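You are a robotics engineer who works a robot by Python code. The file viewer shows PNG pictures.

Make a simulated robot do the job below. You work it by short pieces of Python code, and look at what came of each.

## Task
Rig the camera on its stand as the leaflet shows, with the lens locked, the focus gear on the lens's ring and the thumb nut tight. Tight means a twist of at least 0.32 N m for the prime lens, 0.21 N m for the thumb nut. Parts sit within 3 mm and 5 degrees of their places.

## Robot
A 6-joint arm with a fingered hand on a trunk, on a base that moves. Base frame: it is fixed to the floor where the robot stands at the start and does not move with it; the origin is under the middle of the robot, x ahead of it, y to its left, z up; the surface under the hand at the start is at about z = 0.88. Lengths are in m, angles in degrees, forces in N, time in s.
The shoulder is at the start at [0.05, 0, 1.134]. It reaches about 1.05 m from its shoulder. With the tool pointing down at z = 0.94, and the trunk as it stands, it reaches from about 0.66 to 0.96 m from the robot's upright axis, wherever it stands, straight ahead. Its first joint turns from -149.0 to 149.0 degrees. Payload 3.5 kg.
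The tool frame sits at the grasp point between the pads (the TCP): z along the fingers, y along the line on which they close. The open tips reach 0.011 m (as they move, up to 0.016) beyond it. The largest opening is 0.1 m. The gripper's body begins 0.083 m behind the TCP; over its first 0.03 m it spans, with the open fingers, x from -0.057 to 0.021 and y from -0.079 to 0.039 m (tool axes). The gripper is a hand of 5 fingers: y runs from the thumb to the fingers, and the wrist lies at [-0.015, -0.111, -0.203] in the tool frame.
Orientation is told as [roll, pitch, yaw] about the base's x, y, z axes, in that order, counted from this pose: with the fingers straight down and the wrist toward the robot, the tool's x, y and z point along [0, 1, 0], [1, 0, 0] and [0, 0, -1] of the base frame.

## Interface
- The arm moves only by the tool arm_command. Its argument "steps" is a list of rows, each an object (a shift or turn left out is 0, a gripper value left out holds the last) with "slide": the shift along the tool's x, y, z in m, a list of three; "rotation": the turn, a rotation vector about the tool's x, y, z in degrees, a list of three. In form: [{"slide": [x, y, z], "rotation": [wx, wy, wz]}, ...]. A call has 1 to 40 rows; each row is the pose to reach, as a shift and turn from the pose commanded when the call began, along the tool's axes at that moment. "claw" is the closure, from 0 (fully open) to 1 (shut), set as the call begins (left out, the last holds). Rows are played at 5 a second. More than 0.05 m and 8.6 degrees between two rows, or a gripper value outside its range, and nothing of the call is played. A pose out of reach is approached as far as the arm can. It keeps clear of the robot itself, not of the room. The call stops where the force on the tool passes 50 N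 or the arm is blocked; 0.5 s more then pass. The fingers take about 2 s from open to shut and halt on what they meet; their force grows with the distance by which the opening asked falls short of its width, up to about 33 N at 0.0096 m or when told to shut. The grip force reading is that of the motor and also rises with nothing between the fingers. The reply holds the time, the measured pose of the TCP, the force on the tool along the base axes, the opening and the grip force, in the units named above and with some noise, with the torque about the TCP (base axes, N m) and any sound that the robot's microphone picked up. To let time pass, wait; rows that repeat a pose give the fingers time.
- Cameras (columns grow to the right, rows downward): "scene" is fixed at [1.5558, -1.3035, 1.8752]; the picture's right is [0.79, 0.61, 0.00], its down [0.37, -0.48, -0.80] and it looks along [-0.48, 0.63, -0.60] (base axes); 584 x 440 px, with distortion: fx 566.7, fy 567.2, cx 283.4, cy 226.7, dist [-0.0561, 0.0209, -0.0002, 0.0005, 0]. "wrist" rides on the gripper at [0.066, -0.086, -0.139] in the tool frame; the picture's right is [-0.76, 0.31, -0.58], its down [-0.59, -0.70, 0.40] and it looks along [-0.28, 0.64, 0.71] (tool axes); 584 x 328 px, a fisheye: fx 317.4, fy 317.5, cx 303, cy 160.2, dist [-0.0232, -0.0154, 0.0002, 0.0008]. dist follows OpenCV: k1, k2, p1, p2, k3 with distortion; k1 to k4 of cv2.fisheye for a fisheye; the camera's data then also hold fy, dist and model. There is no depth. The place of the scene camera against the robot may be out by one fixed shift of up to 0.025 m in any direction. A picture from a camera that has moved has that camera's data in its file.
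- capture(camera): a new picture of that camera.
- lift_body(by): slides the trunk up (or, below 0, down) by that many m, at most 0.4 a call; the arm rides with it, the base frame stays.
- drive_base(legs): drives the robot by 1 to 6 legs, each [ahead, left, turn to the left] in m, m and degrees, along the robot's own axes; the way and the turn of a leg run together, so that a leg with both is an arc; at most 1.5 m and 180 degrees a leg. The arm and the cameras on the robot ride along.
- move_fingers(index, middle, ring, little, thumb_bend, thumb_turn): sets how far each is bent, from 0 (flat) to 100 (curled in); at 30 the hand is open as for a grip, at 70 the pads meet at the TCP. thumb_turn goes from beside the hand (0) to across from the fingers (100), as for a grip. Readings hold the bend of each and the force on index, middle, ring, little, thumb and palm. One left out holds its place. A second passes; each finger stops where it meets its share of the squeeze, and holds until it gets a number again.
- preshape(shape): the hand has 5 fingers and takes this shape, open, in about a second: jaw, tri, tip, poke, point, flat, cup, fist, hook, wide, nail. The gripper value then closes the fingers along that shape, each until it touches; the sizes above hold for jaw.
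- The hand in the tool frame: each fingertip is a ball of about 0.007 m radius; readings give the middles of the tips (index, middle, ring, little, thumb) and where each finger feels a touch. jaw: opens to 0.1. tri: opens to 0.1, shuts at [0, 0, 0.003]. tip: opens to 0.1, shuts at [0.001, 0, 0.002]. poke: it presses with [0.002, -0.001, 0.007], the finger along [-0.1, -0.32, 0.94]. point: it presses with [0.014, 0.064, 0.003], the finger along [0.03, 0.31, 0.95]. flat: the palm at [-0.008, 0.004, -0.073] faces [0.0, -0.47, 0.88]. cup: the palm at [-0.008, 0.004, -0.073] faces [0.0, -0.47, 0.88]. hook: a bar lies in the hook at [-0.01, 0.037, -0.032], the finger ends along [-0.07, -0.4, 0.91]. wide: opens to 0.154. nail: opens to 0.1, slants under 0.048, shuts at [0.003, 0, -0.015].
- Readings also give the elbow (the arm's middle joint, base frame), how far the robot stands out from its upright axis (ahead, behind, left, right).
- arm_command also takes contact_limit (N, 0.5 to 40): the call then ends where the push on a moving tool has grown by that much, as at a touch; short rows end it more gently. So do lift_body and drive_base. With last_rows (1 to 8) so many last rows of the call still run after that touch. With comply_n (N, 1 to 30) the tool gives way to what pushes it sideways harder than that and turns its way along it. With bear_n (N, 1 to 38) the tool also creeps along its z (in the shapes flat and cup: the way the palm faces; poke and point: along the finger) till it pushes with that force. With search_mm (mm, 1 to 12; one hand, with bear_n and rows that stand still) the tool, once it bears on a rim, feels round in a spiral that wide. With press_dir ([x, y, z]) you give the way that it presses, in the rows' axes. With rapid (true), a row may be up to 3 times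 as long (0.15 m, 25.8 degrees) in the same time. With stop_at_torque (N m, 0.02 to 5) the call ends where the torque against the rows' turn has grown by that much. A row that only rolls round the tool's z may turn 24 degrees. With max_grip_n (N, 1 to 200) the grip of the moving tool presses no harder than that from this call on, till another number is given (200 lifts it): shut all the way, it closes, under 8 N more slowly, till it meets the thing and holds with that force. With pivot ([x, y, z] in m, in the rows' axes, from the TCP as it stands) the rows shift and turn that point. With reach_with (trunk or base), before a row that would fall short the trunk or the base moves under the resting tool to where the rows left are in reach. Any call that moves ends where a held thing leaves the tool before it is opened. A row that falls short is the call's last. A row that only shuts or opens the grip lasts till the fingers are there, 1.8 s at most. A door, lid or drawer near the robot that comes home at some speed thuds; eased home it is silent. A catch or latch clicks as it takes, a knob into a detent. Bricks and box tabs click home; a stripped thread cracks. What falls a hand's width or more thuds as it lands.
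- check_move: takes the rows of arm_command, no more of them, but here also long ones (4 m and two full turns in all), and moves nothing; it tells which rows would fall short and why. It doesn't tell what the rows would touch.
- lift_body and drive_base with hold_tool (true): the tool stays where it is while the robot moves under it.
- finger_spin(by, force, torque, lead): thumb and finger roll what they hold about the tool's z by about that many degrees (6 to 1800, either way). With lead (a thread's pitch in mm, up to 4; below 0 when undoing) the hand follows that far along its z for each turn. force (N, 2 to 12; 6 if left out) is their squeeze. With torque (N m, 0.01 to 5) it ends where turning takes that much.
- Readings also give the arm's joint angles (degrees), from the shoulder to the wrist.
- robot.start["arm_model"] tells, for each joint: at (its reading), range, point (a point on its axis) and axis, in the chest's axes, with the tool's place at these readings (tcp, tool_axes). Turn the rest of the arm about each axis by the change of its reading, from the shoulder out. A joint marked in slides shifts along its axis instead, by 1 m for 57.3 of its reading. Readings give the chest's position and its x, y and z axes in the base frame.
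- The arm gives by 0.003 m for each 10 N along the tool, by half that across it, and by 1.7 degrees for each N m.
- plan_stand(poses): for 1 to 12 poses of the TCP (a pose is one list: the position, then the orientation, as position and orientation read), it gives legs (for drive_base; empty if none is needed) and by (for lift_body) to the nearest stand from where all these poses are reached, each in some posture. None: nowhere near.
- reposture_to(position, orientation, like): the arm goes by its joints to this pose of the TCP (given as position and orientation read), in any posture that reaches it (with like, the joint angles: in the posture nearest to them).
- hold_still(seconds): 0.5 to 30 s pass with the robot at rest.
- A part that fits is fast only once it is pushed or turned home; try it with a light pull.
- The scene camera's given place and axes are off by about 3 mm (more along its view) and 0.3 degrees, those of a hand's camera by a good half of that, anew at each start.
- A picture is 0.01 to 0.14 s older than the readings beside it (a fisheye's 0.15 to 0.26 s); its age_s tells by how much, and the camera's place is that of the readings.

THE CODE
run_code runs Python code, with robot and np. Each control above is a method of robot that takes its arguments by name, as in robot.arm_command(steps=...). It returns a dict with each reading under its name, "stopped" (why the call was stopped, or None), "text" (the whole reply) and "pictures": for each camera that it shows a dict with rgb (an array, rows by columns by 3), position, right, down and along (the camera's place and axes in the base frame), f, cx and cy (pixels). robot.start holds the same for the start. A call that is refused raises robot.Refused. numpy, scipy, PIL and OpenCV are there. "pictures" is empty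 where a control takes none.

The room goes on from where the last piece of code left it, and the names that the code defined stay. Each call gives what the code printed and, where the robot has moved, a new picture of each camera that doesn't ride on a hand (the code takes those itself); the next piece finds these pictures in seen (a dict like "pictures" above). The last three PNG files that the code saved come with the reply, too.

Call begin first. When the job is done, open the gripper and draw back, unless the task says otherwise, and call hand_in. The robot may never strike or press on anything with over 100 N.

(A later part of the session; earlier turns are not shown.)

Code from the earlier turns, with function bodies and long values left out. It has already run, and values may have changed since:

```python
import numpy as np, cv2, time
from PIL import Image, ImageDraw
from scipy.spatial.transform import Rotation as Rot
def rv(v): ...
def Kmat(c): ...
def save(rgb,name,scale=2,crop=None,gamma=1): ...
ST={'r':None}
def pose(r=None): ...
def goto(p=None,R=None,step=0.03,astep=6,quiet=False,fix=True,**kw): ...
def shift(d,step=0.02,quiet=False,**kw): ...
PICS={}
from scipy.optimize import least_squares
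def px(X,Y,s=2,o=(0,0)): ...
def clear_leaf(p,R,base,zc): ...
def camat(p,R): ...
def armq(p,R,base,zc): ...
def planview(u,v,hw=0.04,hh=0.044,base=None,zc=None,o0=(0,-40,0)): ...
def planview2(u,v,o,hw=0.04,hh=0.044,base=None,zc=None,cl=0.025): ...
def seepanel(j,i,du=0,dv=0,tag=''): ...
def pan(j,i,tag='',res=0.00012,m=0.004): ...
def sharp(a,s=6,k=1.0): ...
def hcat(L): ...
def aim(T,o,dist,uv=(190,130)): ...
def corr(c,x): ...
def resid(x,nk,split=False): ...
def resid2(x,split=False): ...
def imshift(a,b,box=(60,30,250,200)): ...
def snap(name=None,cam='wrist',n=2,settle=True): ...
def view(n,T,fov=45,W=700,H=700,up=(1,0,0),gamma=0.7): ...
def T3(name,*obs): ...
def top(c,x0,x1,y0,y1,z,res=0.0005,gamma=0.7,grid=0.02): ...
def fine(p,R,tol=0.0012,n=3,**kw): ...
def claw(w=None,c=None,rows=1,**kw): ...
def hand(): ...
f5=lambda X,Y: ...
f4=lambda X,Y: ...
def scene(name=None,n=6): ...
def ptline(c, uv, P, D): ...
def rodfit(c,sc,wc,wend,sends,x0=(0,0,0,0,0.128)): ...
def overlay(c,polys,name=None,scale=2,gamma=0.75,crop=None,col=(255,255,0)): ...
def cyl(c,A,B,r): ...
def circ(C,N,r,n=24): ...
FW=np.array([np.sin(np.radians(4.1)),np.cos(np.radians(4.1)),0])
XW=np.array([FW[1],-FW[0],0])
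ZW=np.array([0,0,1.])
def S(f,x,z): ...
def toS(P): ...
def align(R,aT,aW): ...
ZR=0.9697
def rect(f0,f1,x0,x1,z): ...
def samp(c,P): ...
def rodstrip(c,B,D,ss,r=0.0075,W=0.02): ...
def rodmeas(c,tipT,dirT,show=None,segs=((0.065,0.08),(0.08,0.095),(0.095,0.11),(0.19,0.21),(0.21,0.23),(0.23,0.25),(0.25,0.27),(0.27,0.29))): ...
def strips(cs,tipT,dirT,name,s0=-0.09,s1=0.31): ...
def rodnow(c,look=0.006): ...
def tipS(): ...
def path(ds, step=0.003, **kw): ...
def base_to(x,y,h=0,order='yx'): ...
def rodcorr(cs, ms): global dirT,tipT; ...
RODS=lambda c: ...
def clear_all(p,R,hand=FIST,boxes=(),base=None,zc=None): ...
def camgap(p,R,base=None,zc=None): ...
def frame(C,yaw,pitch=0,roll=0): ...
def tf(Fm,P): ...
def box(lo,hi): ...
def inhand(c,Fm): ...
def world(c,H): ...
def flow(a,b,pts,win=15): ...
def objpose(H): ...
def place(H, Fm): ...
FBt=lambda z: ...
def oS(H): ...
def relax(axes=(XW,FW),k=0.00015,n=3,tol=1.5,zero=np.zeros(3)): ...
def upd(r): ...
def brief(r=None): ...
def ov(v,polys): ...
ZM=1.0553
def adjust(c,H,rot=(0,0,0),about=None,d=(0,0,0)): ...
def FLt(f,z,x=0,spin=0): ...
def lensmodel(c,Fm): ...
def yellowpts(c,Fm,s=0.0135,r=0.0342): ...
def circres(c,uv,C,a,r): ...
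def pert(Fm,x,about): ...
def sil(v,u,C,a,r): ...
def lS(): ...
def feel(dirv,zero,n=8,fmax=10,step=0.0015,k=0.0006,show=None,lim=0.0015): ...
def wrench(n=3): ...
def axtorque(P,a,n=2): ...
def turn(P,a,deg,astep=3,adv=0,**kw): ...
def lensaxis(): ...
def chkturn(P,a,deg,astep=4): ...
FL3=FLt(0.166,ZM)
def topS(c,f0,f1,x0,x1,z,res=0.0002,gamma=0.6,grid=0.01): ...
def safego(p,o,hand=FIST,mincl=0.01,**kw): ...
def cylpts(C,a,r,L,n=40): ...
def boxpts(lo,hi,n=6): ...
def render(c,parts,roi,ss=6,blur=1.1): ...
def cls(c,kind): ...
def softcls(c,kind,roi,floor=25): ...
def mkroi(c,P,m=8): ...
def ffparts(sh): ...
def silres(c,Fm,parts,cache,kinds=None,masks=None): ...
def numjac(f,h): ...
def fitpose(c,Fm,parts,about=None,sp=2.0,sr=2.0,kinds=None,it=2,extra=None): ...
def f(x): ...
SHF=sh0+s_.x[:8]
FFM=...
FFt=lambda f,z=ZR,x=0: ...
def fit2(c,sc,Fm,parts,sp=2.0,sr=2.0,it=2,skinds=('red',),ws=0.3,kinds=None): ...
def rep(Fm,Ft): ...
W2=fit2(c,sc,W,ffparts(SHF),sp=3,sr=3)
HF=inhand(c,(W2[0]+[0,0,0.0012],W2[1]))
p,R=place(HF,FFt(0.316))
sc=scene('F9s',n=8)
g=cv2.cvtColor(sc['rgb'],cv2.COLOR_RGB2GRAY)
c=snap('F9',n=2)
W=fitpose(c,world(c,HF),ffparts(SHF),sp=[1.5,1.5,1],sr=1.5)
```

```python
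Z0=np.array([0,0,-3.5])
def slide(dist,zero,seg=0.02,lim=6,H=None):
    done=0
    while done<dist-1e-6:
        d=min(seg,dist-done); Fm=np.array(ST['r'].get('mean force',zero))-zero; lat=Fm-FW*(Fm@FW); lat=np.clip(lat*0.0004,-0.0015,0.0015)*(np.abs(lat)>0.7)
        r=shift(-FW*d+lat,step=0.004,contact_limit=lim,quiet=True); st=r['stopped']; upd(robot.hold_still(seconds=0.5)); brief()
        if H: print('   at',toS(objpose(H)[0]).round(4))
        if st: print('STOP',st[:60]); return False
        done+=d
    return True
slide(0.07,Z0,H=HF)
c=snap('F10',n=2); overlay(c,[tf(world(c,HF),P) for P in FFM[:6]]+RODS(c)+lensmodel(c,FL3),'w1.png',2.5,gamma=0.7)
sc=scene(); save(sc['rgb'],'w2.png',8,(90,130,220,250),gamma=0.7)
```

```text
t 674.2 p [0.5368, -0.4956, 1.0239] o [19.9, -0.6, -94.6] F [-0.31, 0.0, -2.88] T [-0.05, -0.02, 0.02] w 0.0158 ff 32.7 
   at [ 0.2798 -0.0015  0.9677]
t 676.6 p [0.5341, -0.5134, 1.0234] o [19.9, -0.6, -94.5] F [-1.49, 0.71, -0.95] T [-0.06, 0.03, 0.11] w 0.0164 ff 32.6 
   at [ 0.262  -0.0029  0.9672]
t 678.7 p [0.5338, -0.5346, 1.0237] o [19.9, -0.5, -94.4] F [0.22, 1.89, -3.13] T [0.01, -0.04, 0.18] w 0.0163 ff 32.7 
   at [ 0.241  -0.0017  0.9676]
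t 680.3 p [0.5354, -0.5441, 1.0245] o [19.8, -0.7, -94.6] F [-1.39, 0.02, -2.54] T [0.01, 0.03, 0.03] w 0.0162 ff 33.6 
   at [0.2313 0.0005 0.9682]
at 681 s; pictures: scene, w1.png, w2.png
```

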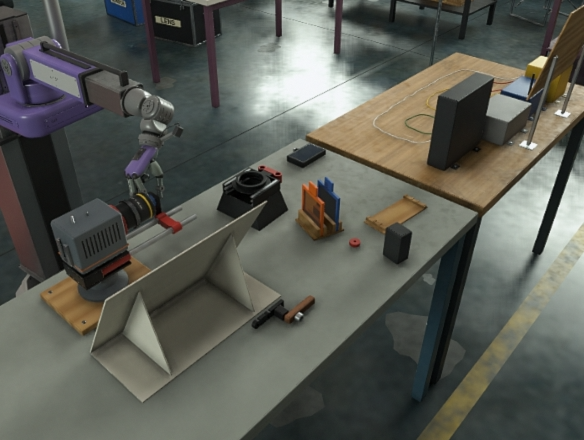

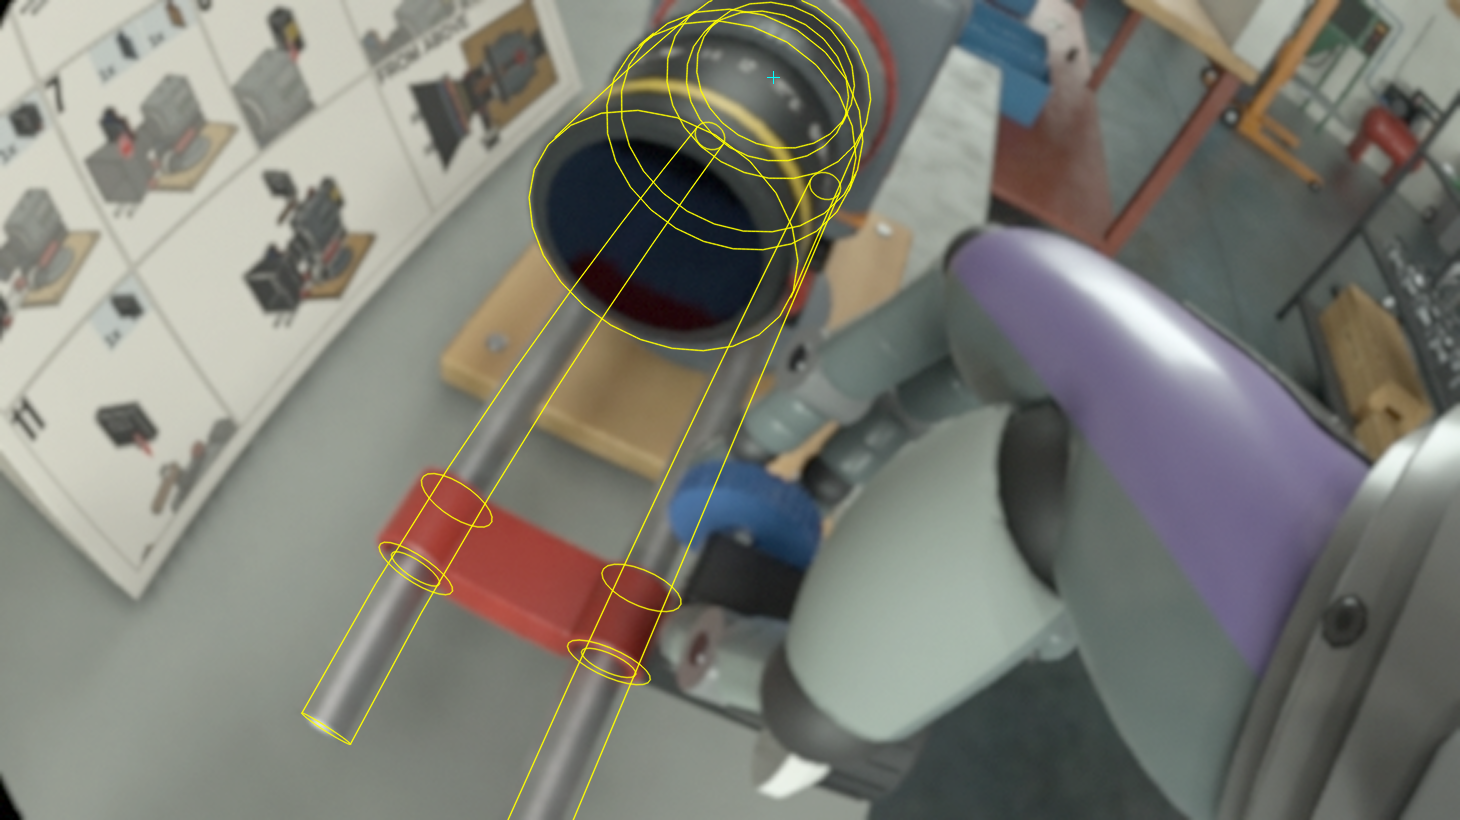

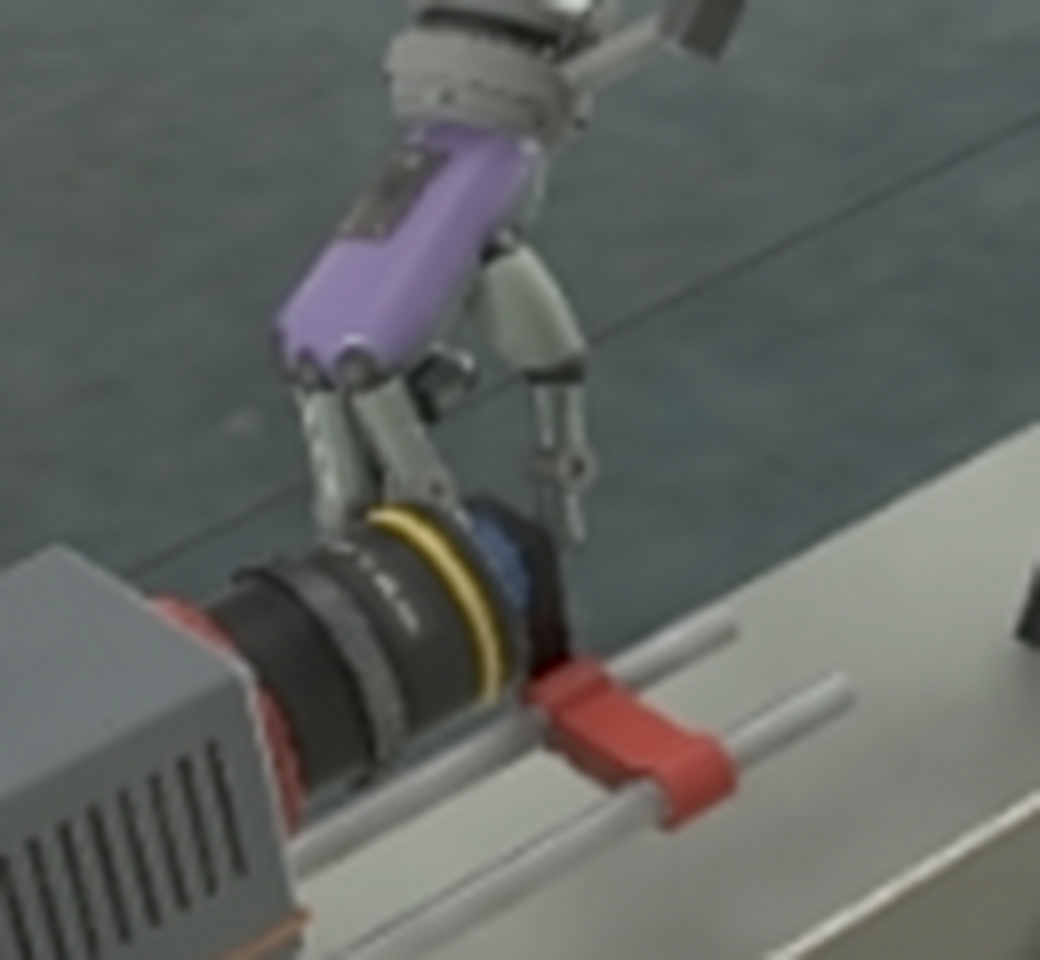

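```python
import inspect
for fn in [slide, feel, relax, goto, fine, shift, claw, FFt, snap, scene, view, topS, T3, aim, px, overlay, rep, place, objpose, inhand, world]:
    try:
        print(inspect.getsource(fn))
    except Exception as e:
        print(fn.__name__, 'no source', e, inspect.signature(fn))
print(pose())
```

```text
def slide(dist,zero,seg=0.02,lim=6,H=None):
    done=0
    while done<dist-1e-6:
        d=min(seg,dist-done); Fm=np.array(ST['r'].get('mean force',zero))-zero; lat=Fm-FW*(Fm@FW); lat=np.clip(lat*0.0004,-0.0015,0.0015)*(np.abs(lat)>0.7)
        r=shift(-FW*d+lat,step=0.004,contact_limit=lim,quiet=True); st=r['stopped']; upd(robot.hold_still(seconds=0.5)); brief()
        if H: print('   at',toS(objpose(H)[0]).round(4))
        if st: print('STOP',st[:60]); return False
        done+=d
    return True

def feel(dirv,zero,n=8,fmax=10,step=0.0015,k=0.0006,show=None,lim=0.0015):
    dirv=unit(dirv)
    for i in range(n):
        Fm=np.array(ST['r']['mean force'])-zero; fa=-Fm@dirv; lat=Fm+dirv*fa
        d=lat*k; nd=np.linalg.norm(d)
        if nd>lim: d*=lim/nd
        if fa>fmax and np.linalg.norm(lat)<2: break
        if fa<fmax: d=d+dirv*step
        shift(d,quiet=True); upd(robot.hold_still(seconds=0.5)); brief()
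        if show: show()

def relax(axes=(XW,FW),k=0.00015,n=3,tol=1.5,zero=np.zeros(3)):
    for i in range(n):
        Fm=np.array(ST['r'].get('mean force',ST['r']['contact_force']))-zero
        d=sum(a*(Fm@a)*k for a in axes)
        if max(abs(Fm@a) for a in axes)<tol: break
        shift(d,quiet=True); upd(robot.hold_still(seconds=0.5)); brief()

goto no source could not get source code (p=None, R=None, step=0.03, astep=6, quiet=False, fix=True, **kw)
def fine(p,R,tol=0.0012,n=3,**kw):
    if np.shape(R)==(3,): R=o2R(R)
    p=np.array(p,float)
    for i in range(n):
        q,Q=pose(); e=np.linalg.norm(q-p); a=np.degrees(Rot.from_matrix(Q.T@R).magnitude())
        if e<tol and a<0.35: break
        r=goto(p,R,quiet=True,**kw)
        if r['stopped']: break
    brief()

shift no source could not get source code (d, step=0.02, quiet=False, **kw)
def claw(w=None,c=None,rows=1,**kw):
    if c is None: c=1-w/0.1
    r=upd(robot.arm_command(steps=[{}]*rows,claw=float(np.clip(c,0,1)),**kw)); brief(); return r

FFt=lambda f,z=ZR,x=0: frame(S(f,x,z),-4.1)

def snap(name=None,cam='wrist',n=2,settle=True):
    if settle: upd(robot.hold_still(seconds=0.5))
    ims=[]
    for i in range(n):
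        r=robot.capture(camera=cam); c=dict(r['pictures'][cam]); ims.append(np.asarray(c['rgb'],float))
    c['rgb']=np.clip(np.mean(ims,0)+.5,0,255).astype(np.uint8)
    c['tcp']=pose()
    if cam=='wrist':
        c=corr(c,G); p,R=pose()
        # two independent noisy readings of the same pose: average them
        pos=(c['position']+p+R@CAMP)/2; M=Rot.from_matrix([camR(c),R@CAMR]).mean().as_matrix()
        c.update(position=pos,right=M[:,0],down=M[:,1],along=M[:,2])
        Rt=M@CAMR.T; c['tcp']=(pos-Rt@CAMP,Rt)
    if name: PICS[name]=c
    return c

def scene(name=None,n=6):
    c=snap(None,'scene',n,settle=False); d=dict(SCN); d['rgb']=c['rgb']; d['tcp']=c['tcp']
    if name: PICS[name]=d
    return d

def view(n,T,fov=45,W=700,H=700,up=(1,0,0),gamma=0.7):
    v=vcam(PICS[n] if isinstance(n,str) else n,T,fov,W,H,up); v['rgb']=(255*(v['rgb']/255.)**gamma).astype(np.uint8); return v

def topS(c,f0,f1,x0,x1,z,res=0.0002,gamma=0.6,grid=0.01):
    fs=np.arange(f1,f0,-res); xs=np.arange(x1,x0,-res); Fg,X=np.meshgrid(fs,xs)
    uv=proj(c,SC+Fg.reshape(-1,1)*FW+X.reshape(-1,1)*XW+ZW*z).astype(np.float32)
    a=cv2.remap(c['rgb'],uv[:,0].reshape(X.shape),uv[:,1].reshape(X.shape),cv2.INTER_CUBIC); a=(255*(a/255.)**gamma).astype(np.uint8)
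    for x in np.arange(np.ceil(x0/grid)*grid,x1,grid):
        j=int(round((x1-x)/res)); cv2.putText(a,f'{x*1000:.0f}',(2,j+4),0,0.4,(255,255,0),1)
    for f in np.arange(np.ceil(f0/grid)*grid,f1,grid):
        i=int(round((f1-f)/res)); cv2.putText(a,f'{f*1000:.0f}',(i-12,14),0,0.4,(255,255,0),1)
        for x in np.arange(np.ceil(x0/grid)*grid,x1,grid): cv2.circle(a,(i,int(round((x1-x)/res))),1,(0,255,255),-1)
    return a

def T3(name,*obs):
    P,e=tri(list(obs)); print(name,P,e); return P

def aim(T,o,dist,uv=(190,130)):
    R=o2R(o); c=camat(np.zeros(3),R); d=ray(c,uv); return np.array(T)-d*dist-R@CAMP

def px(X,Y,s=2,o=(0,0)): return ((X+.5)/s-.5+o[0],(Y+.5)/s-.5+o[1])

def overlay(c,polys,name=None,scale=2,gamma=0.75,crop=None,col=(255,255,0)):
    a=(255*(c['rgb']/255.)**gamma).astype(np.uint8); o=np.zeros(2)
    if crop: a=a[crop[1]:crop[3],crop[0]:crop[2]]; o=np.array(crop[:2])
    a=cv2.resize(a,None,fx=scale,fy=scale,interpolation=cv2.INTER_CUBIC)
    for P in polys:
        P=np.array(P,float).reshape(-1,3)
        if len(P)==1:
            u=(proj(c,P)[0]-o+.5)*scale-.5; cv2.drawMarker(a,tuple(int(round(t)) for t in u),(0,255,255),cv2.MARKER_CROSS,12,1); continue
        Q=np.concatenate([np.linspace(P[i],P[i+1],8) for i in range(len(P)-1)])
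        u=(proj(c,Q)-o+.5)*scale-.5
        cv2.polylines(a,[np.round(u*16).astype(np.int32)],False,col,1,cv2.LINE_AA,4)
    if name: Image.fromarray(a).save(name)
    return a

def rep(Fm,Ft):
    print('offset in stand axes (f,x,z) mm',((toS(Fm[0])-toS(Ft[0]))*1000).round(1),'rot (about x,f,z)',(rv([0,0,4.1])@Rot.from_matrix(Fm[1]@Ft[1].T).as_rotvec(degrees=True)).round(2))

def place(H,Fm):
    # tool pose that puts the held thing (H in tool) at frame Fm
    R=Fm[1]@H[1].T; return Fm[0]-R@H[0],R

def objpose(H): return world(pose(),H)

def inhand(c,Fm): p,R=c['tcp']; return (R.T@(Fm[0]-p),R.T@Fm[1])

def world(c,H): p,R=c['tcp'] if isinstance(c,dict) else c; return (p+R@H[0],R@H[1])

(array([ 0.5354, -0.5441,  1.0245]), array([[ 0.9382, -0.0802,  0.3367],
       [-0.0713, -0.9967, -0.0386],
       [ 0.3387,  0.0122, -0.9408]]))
at 681 s; pictures: none, as the robot has not moved
```

```python
print(Z0, toS(objpose(HF)[0]))
upd(robot.hold_still(seconds=0.5)); brief()
slide(0.04,Z0,H=HF)
c=snap('ff10'); s=scene('sff10')
a=overlay(c,[],scale=2)
v=view(s,S(0.13,0,1.03),fov=12,up=(0,0,1))
save(a,'a.png') if False else None
Image.fromarray(a).save('a.png'); Image.fromarray(v['rgb']).save('b.png')
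```

```text
[ 0.   0.  -3.5] [0.2313 0.0005 0.9682]
t 681.3 p [0.5355, -0.5439, 1.0245] o [19.8, -0.7, -94.6] F [-1.39, 0.19, -2.7] T [-0.04, 0.02, 0.05] w 0.0163 ff 33.4 
t 683.5 p [0.5327, -0.5651, 1.0256] o [20.1, -0.6, -94.4] F [0.35, 1.07, -4.21] T [0.0, -0.02, 0.1] w 0.0157 ff 32.7 
   at [ 0.2104 -0.0005  0.9696]
t 685.5 p [0.5285, -0.5842, 1.0258] o [20.0, -0.6, -94.7] F [0.63, 2.04, -3.18] T [-0.01, -0.05, 0.14] w 0.0157 ff 33.1 
   at [ 0.1908 -0.0033  0.9697]
at 686 s; pictures: scene, a.png, b.png
```

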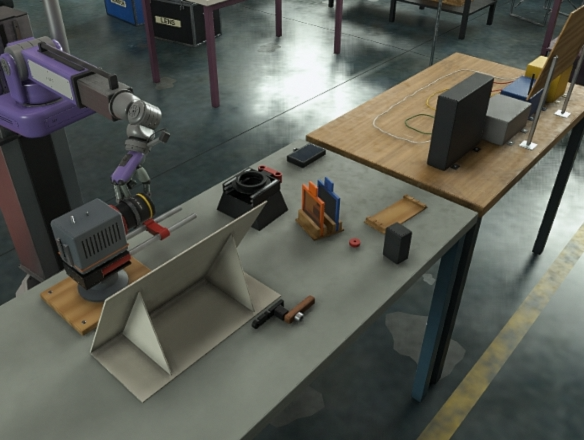

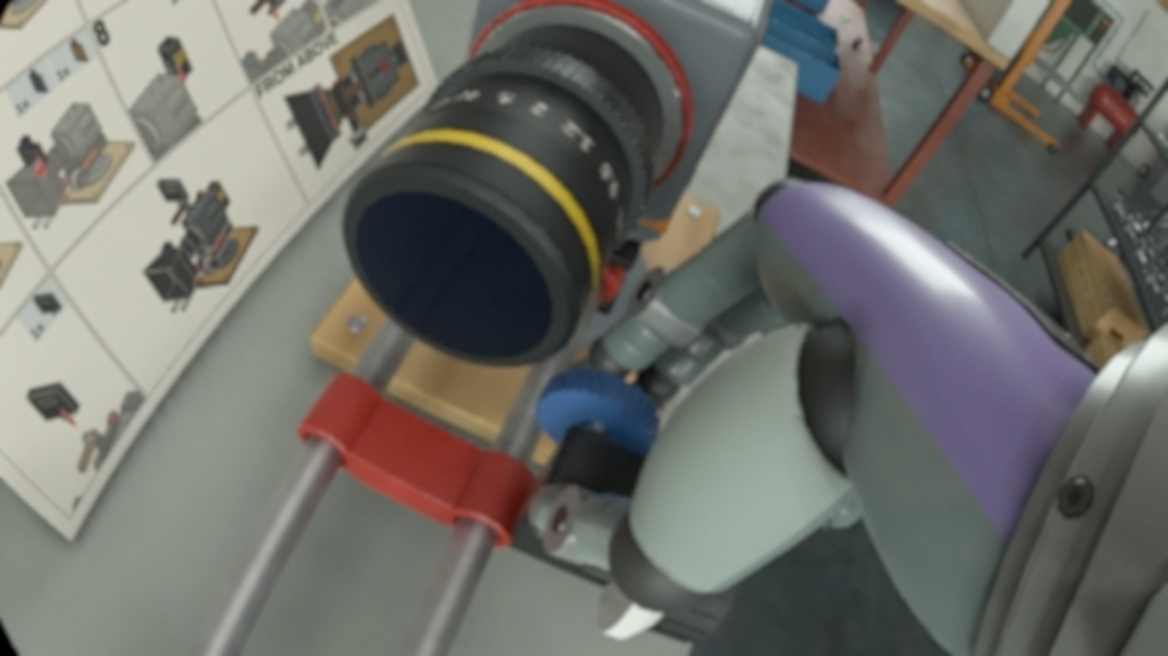

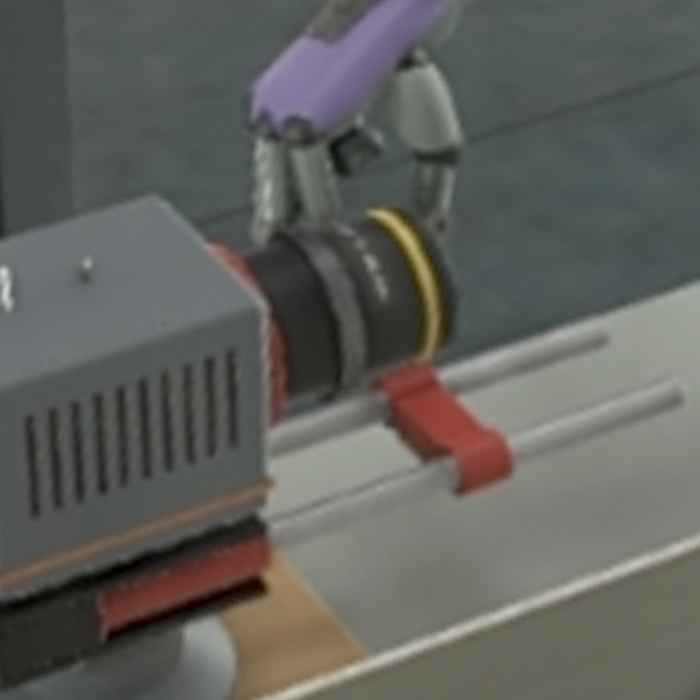

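```python
slide(0.03,Z0,seg=0.015,H=HF)
print(hand())
c=snap('ff11'); s=scene('sff11')
a=overlay(c,[],scale=2)
v=view(s,S(0.13,0,1.03),fov=12,up=(0,0,1))
Image.fromarray(a).save('a.png'); Image.fromarray(v['rgb']).save('b.png')
```

```text
t 687.7 p [0.5296, -0.6004, 1.0255] o [20.0, -0.6, -94.7] F [-0.25, 1.36, -2.42] T [0.01, -0.05, 0.09] w 0.0157 ff 33.1 
   at [ 0.1747 -0.001   0.9694]
t 689.4 p [0.5263, -0.6125, 1.0255] o [20.0, -0.6, -94.7] F [0.59, 1.69, -2.36] T [0.02, -0.04, 0.11] w 0.0157 ff 32.8 
   at [ 0.1624 -0.0035  0.9694]
bend [64.0, 63.0, 100.0, 100.0, 56.0, 100.0] ff [13.7, 15.3, 0.1, 0.0, 30.6, 0.1] tips [[0.0073, 0.0158, 0.0037], [-0.0096, 0.0165, 0.0036], [-0.0228, -0.019, -0.0546], [-0.0316, -0.0168, -0.0617], [-0.0002, -0.0232, 0.0028]] {'touch': [[0.0078, 0.0119, 0.0045], [-0.0087, 0.0121, 0.0048], None, None, [0.0008, -0.0174, 0.003]]}
None
at 690 s; pictures: scene, a.png, b.png
```

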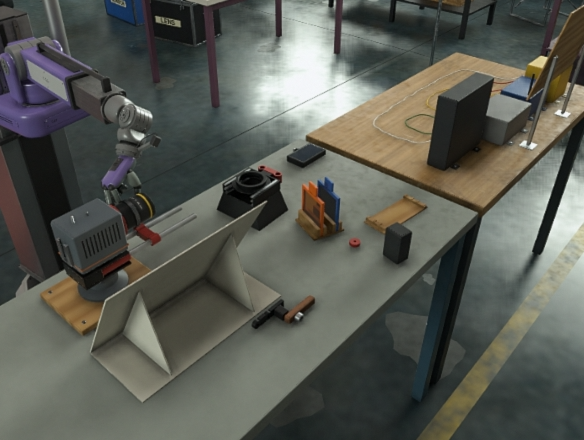

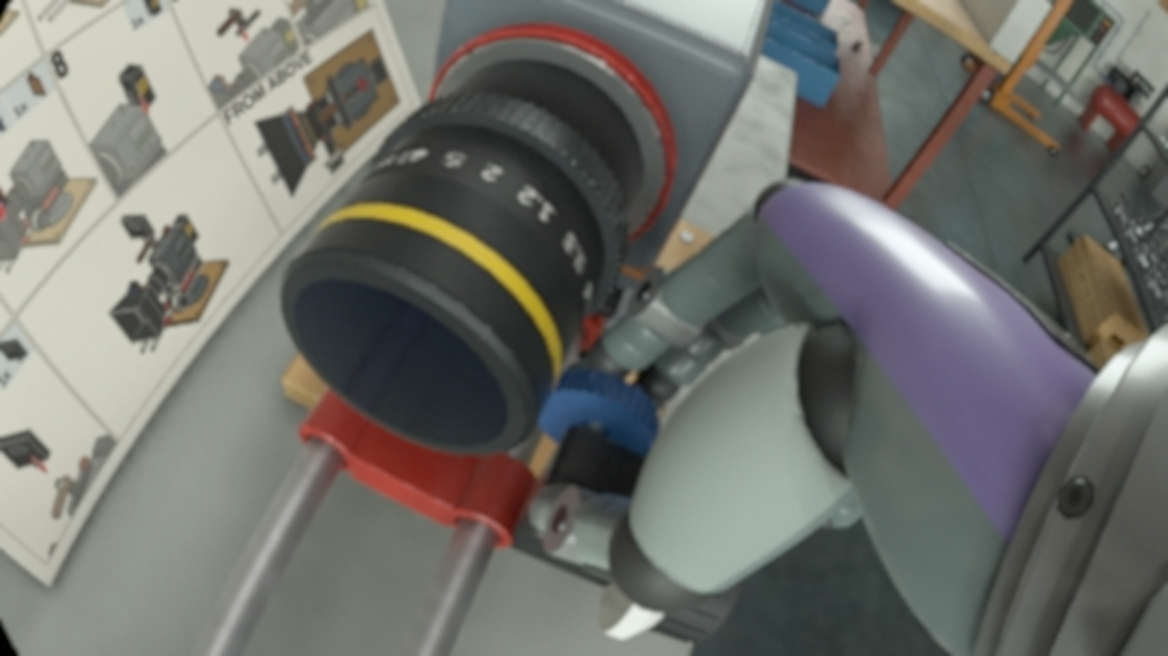

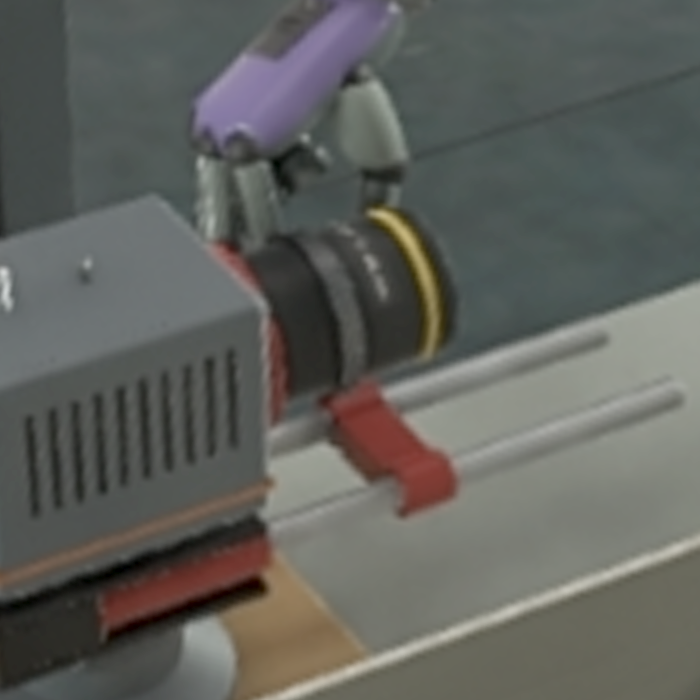

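```python
slide(0.012,Z0,seg=0.012,lim=4,H=HF)
slide(0.006,Z0,seg=0.006,lim=4,H=HF)
c=snap('ff12'); s=scene('sff12')
a=overlay(c,[],scale=2)
v=view(s,S(0.13,0,1.03),fov=12,up=(0,0,1))
Image.fromarray(a).save('a.png'); Image.fromarray(v['rgb']).save('b.png')
```

```text
t 691.6 p [0.5281, -0.6166, 1.0248] o [19.9, -0.5, -95.0] F [-0.76, 0.54, -4.01] T [-0.04, 0.05, 0.05] w 0.0158 ff 32.8 
   at [ 0.1583 -0.0014  0.9687]
STOP stopped in row 3: the force on the tool changed by as much a
t 693.3 p [0.5259, -0.6228, 1.025] o [19.9, -0.5, -95.0] F [-0.18, -0.06, -3.28] T [-0.01, 0.01, 0.01] w 0.0159 ff 32.6 
   at [ 0.152  -0.0031  0.9689]
at 694 s; pictures: scene, a.png, b.png
```

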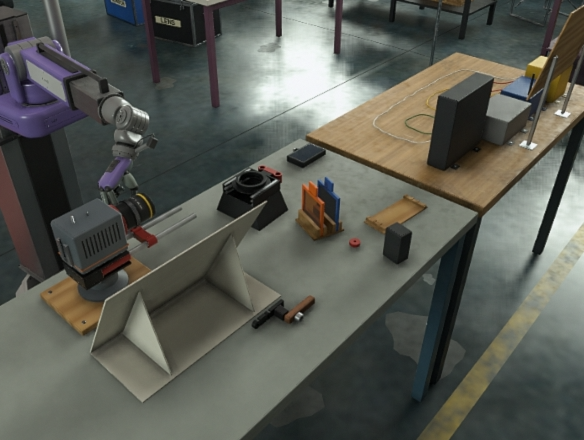

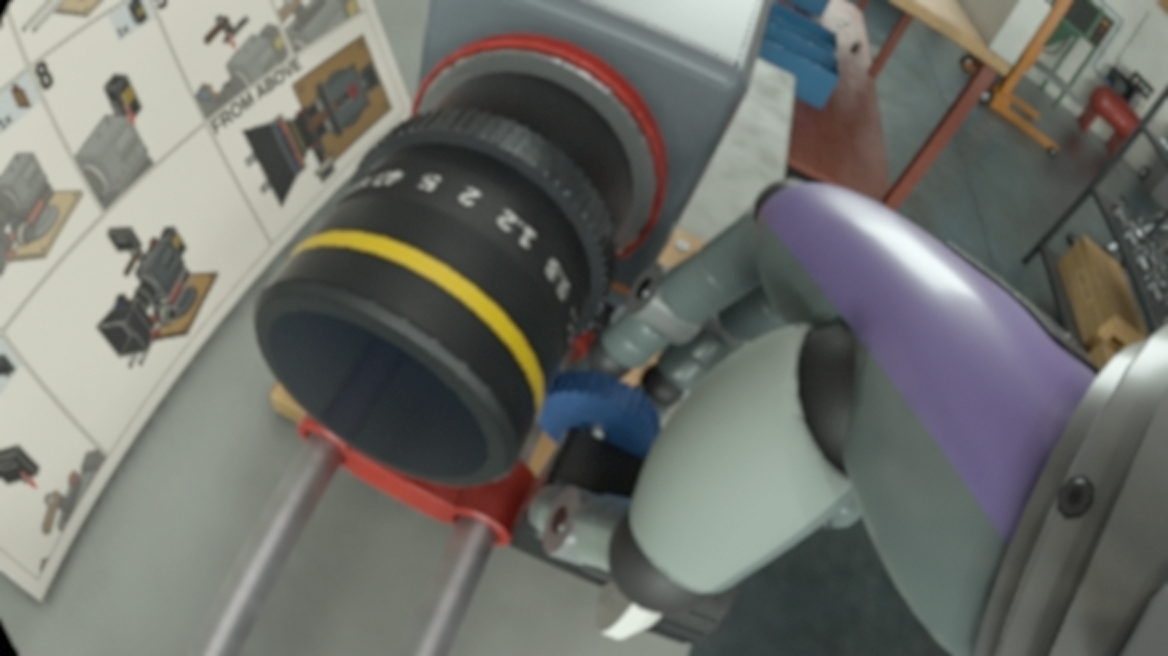

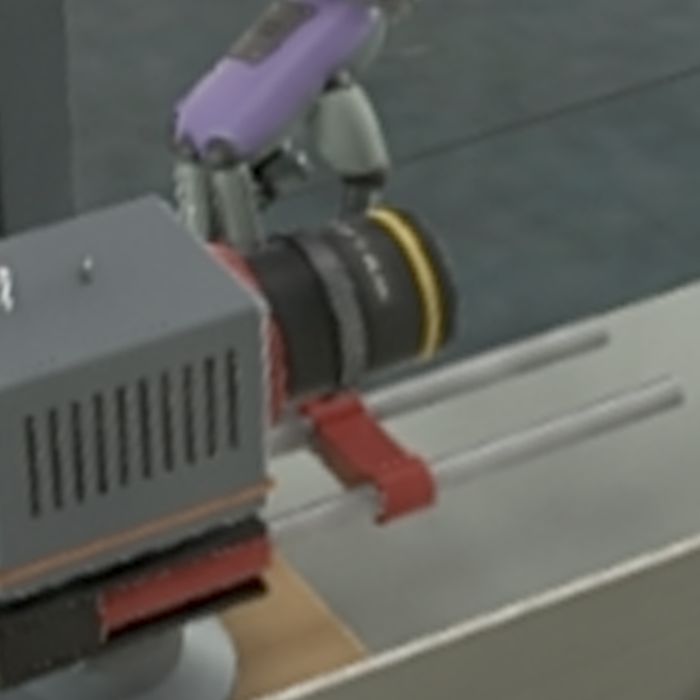

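```python
for i in range(2):
    ok=slide(0.005,Z0,seg=0.005,lim=6,H=HF); print(ST['r'].get('text','')[-200:] if not ok else '')
    if not ok: break
c=snap('ff13'); s=scene('sff13')
a=overlay(c,[],scale=2)
v=view(s,S(0.13,0,1.03),fov=12,up=(0,0,1))
Image.fromarray(a).save('a.png'); Image.fromarray(v['rgb']).save('b.png')
```

```text
t 695.3 p [0.5249, -0.6293, 1.0257] o [20.0, -0.6, -95.0] F [0.67, 0.45, -4.39] T [-0.02, 0.03, -0.01] w 0.0157 ff 33.0 
   at [ 0.1453 -0.0036  0.9696]

t 696.7 p [0.5248, -0.6334, 1.026] o [20.1, -0.5, -94.9] F [2.02, 1.9, -4.17] T [-0.04, 0.01, 0.01] w 0.0152 ff 33.0 
   at [ 0.1414 -0.0033  0.97  ]
at 697 s; pictures: scene, a.png, b.png
```

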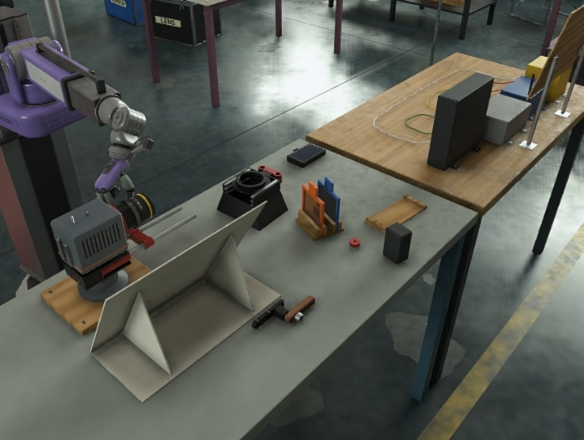

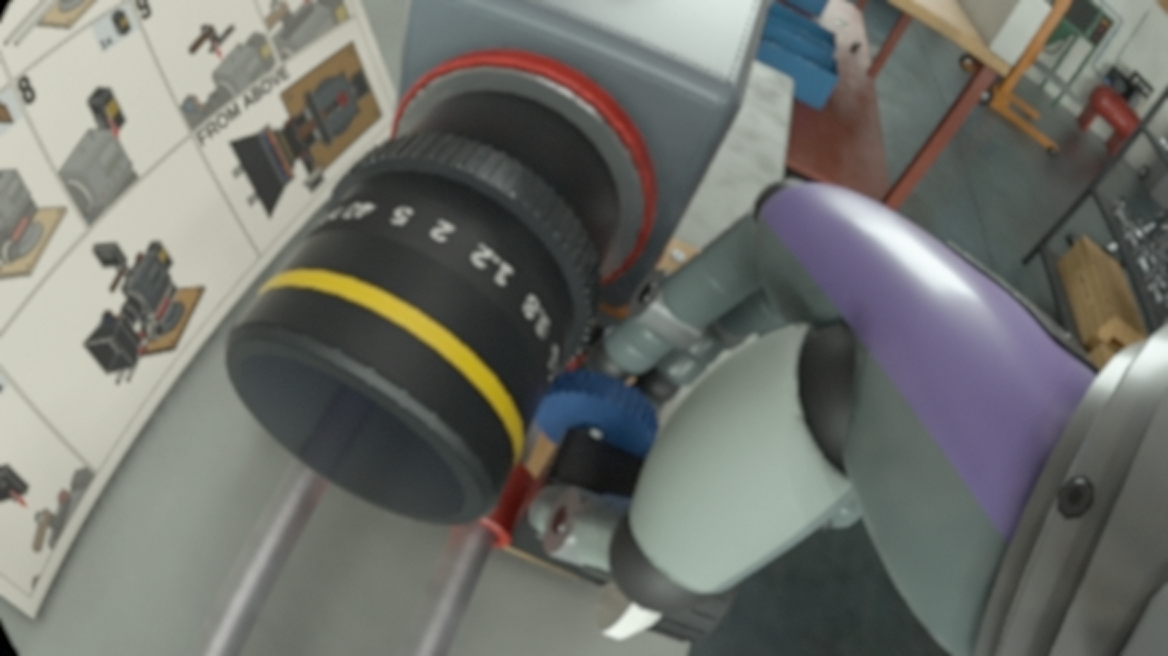

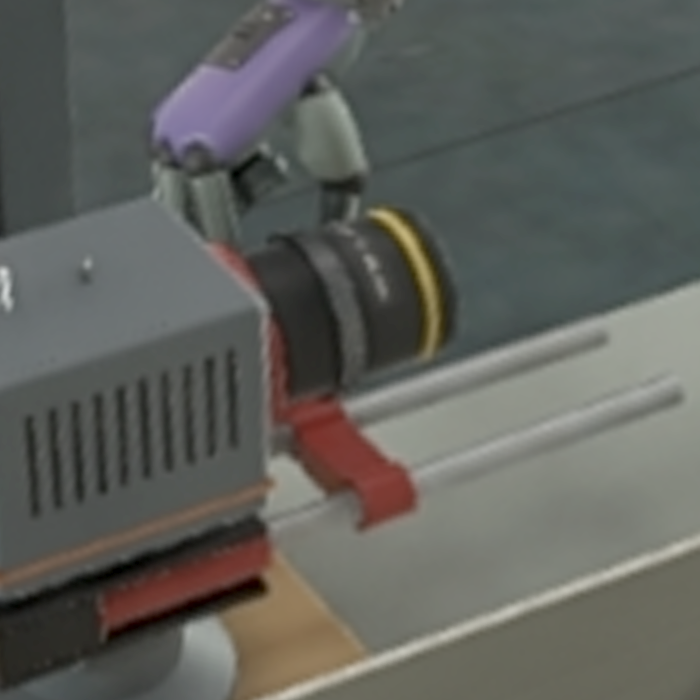

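```python
def ffov(c,W):
    r,th,bh,gx,gz,gr,gy0,gy1=np.array(SHF)/1000
    return cyl(c,tf(W,[gx,gy0,gz]),tf(W,[gx,gy1,gz]),gr)
def ringov(c): return cyl(c,S(0.106,0,ZM),S(0.1165,0,ZM),0.037)+[circ(S(0.153,0,ZM),FW,0.0342,48),circ(S(0.1645,0,ZM),FW,0.034,48)]
c=PICS['ff13']; W=world(c,HF); rep(W,FFt(0.1375))
v=view(c,S(0.113,-0.035,1.04),fov=40,W=900,H=900,up=XW*-1*0+ZW,gamma=0.6)
a=overlay(v,ffov(v,W)+ringov(v),scale=1,gamma=1)
Image.fromarray(np.hstack([v['rgb'],a])).save('a.png')
```

```text
offset in stand axes (f,x,z) mm [ 2.8 -2.  -0.2] rot (about x,f,z) [ 0.06 -0.12  0.02]
at 697 s; pictures: a.png
```

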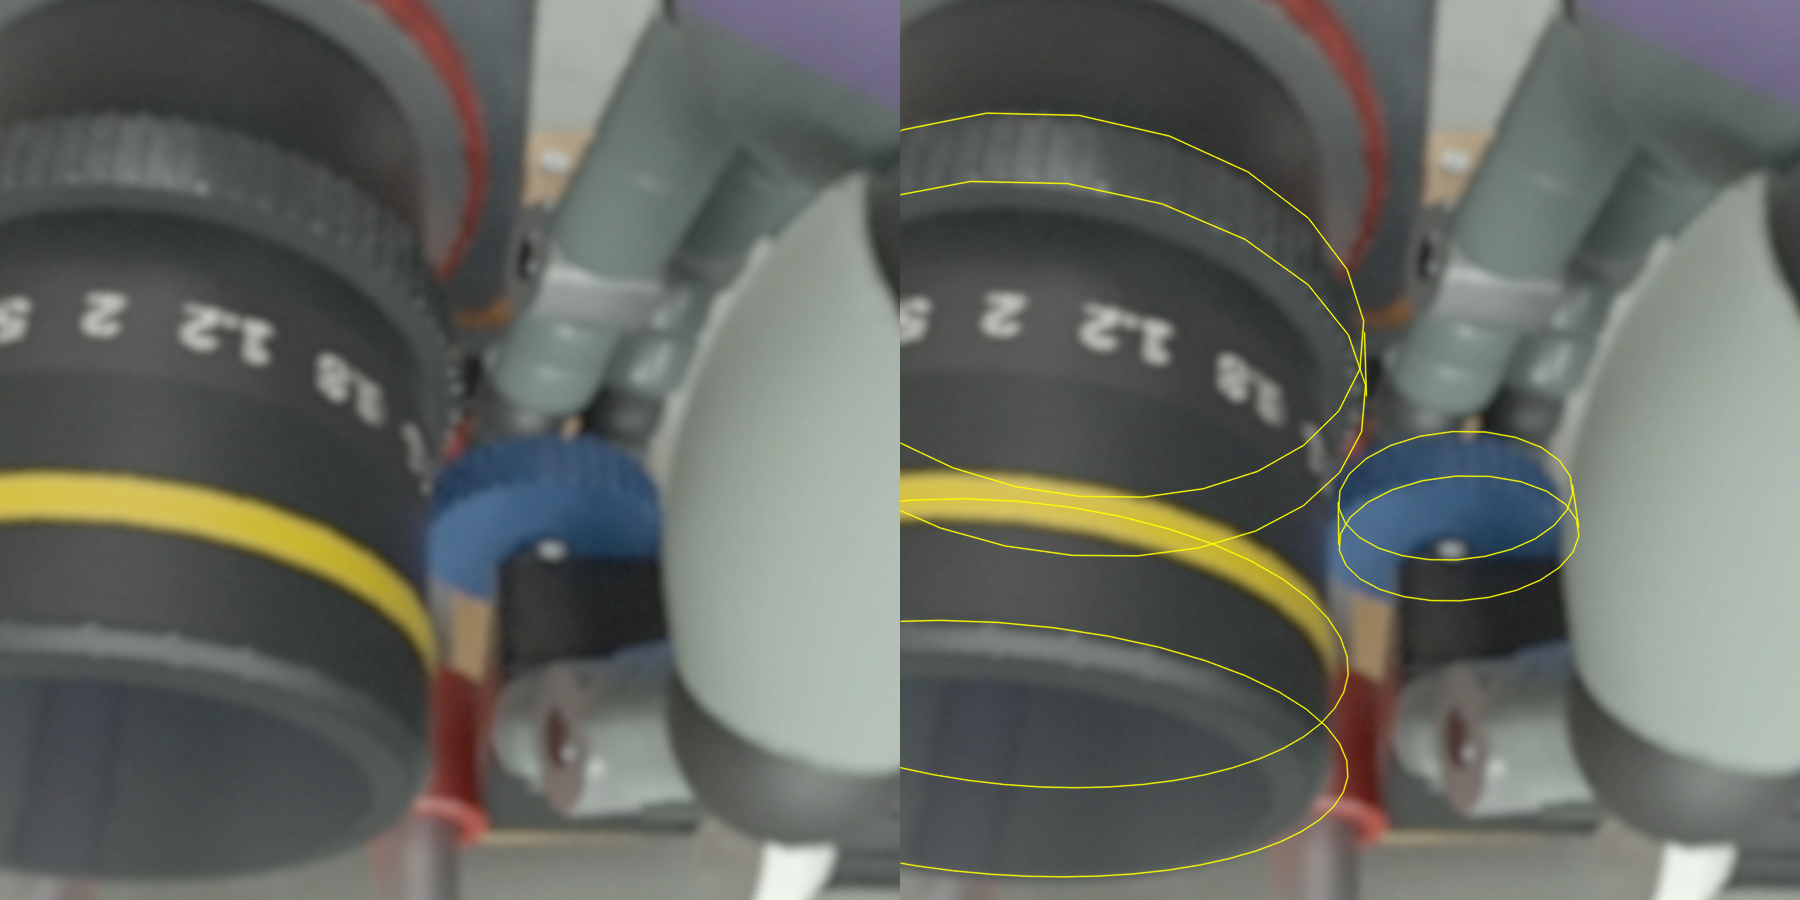

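```python
ok=slide(0.004,Z0,seg=0.004,lim=6,H=HF)
c=snap('ff14',n=3); s=scene('sff14')
W=world(c,HF); rep(W,FFt(0.1375))
v=view(c,S(0.113,-0.035,1.04),fov=40,W=900,H=900,up=ZW,gamma=0.6)
a=overlay(v,ffov(v,W)+ringov(v),scale=1,gamma=1)
Image.fromarray(np.hstack([v['rgb'],a])).save('a.png')
v=view(s,S(0.13,0,1.0),fov=9,up=(0,0,1))
def clampov(c,f): 
    return cyl(c,S(f,0.03,ZR),S(f-0.025,0.03,ZR),0.012)+cyl(c,S(f,-0.03,ZR),S(f-0.025,-0.03,ZR),0.012)
Image.fromarray(np.hstack([v['rgb'],overlay(v,clampov(v,0.1375)+ringov(v),scale=1,gamma=1)])).save('b.png')
```

```text
t 698.4 p [0.5248, -0.6362, 1.0254] o [20.1, -0.5, -94.7] F [1.47, 3.86, -0.61] T [0.04, -0.01, 0.13] w 0.0158 ff 33.4 
   at [ 0.1388 -0.0032  0.9694]
offset in stand axes (f,x,z) mm [ 1.7 -2.   0.5] rot (about x,f,z) [ 0.2  -0.19  0.13]
at 699 s; pictures: scene, a.png, b.png
```

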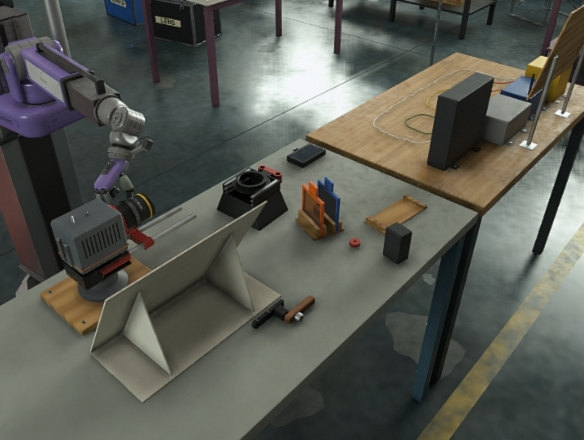

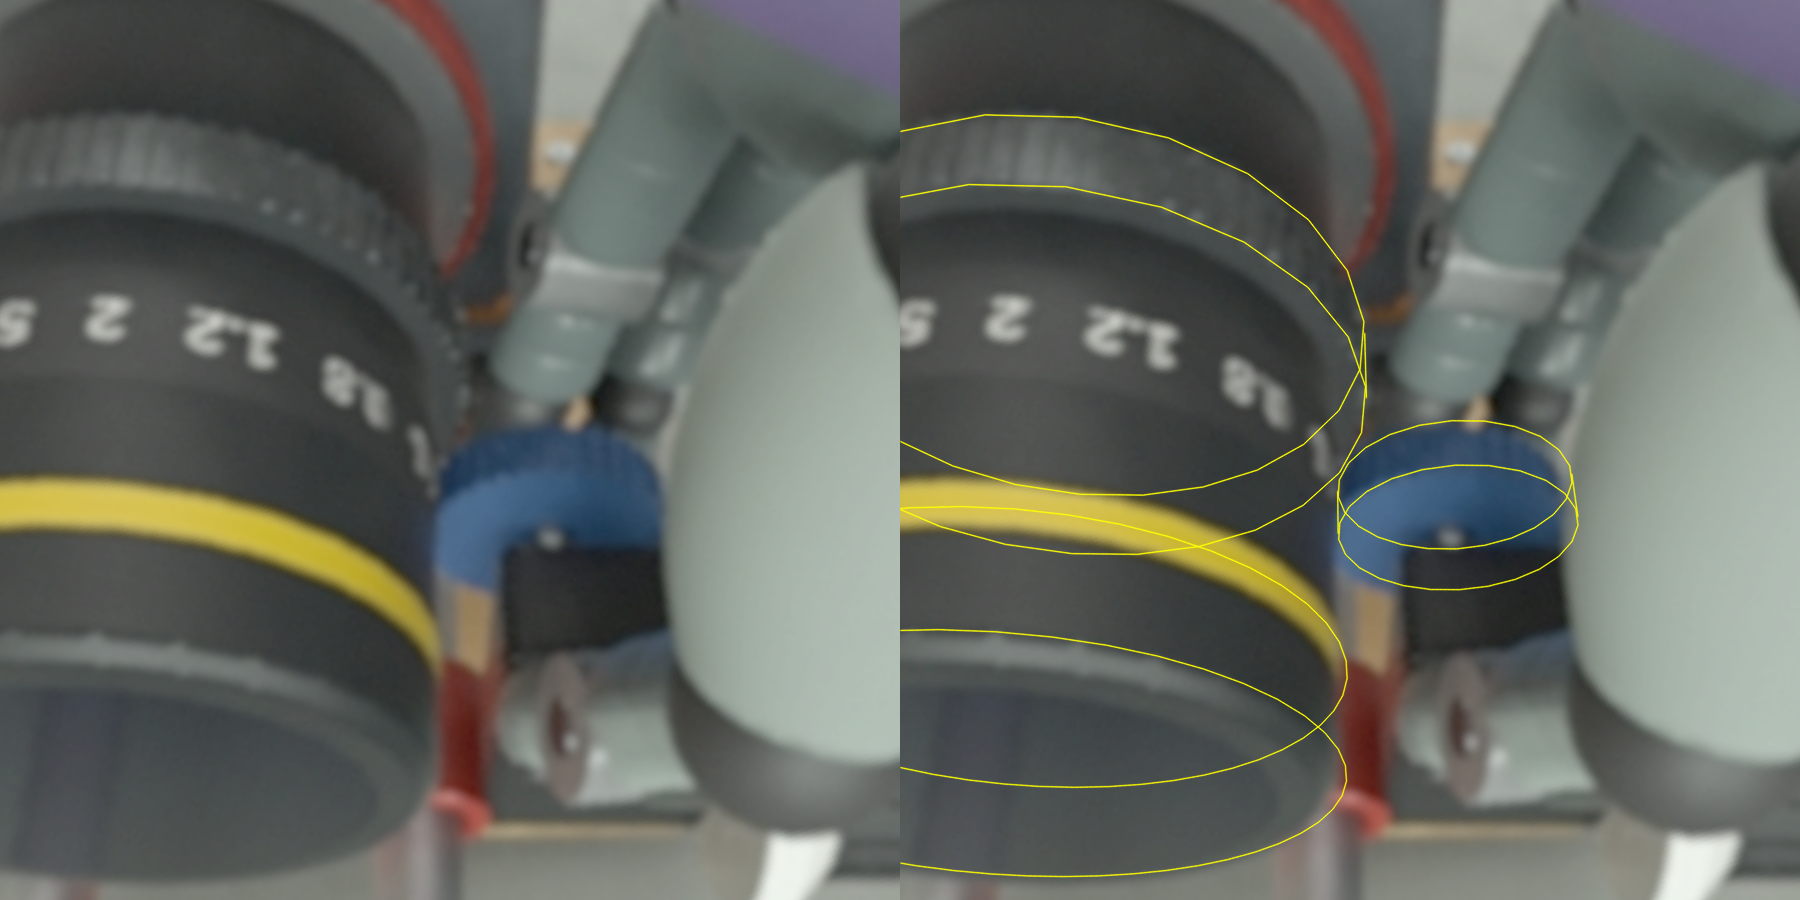

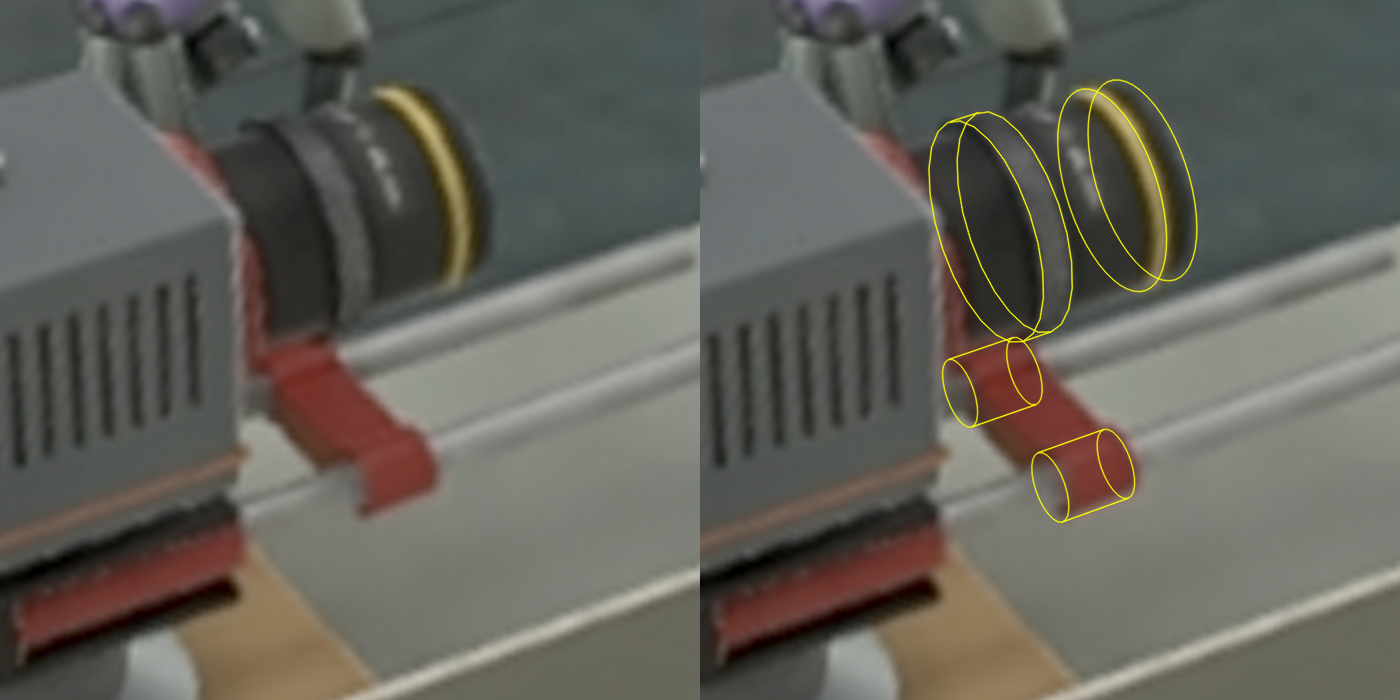

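```python
feel(-FW,Z0,n=2,fmax=10,step=0.0015,k=0.0003,show=lambda:print('   ',toS(objpose(HF)[0]).round(4)))
print(ST['r']['text'][-600:])
```

```text
t 699.9 p [0.5262, -0.6388, 1.026] o [19.9, -0.4, -94.9] F [0.41, 1.16, -2.82] T [-0.04, -0.04, 0.04] w 0.0158 ff 32.9 
    [ 0.1362 -0.0017  0.9699]
t 701.1 p [0.5252, -0.641, 1.0272] o [19.9, -0.4, -94.8] F [1.02, 0.88, -2.33] T [-0.01, 0.0, 0.04] w 0.0158 ff 33.4 
    [ 0.134  -0.0026  0.9711]
.1]
fingertips: [[0.007, 0.0146, 0.0036], [-0.0105, 0.0145, 0.0037], [-0.0228, -0.019, -0.0546], [-0.0316, -0.0168, -0.0617], [-0.0021, -0.0235, 0.002]]
touch: [[0.0076, 0.0114, 0.0029], [-0.011, 0.0112, 0.0038], -, -, [-0.0021, -0.0195, 0.0039]]
joint angles: [12.8, 90.4, 0.0, 8.5, -37.5, -70.5, 96.9]
elbow: [0.3524, -0.5026, 1.2139]
trunk travel left (down, up): [-0.702, 0.008]
robot x, y, heading: [-0.2134, -0.4011, 1.6]
stands out: [0.775, 0.326, 0.31, 0.31]
chest position: [-0.2143, -0.4003, 1.2064]
chest axes: [[0.9996, 0.0271, -0.0012], [-0.0271, 0.9996, -0.0003], [0.0012, 0.0003, 1.0]]
at 701 s; pictures: scene
```

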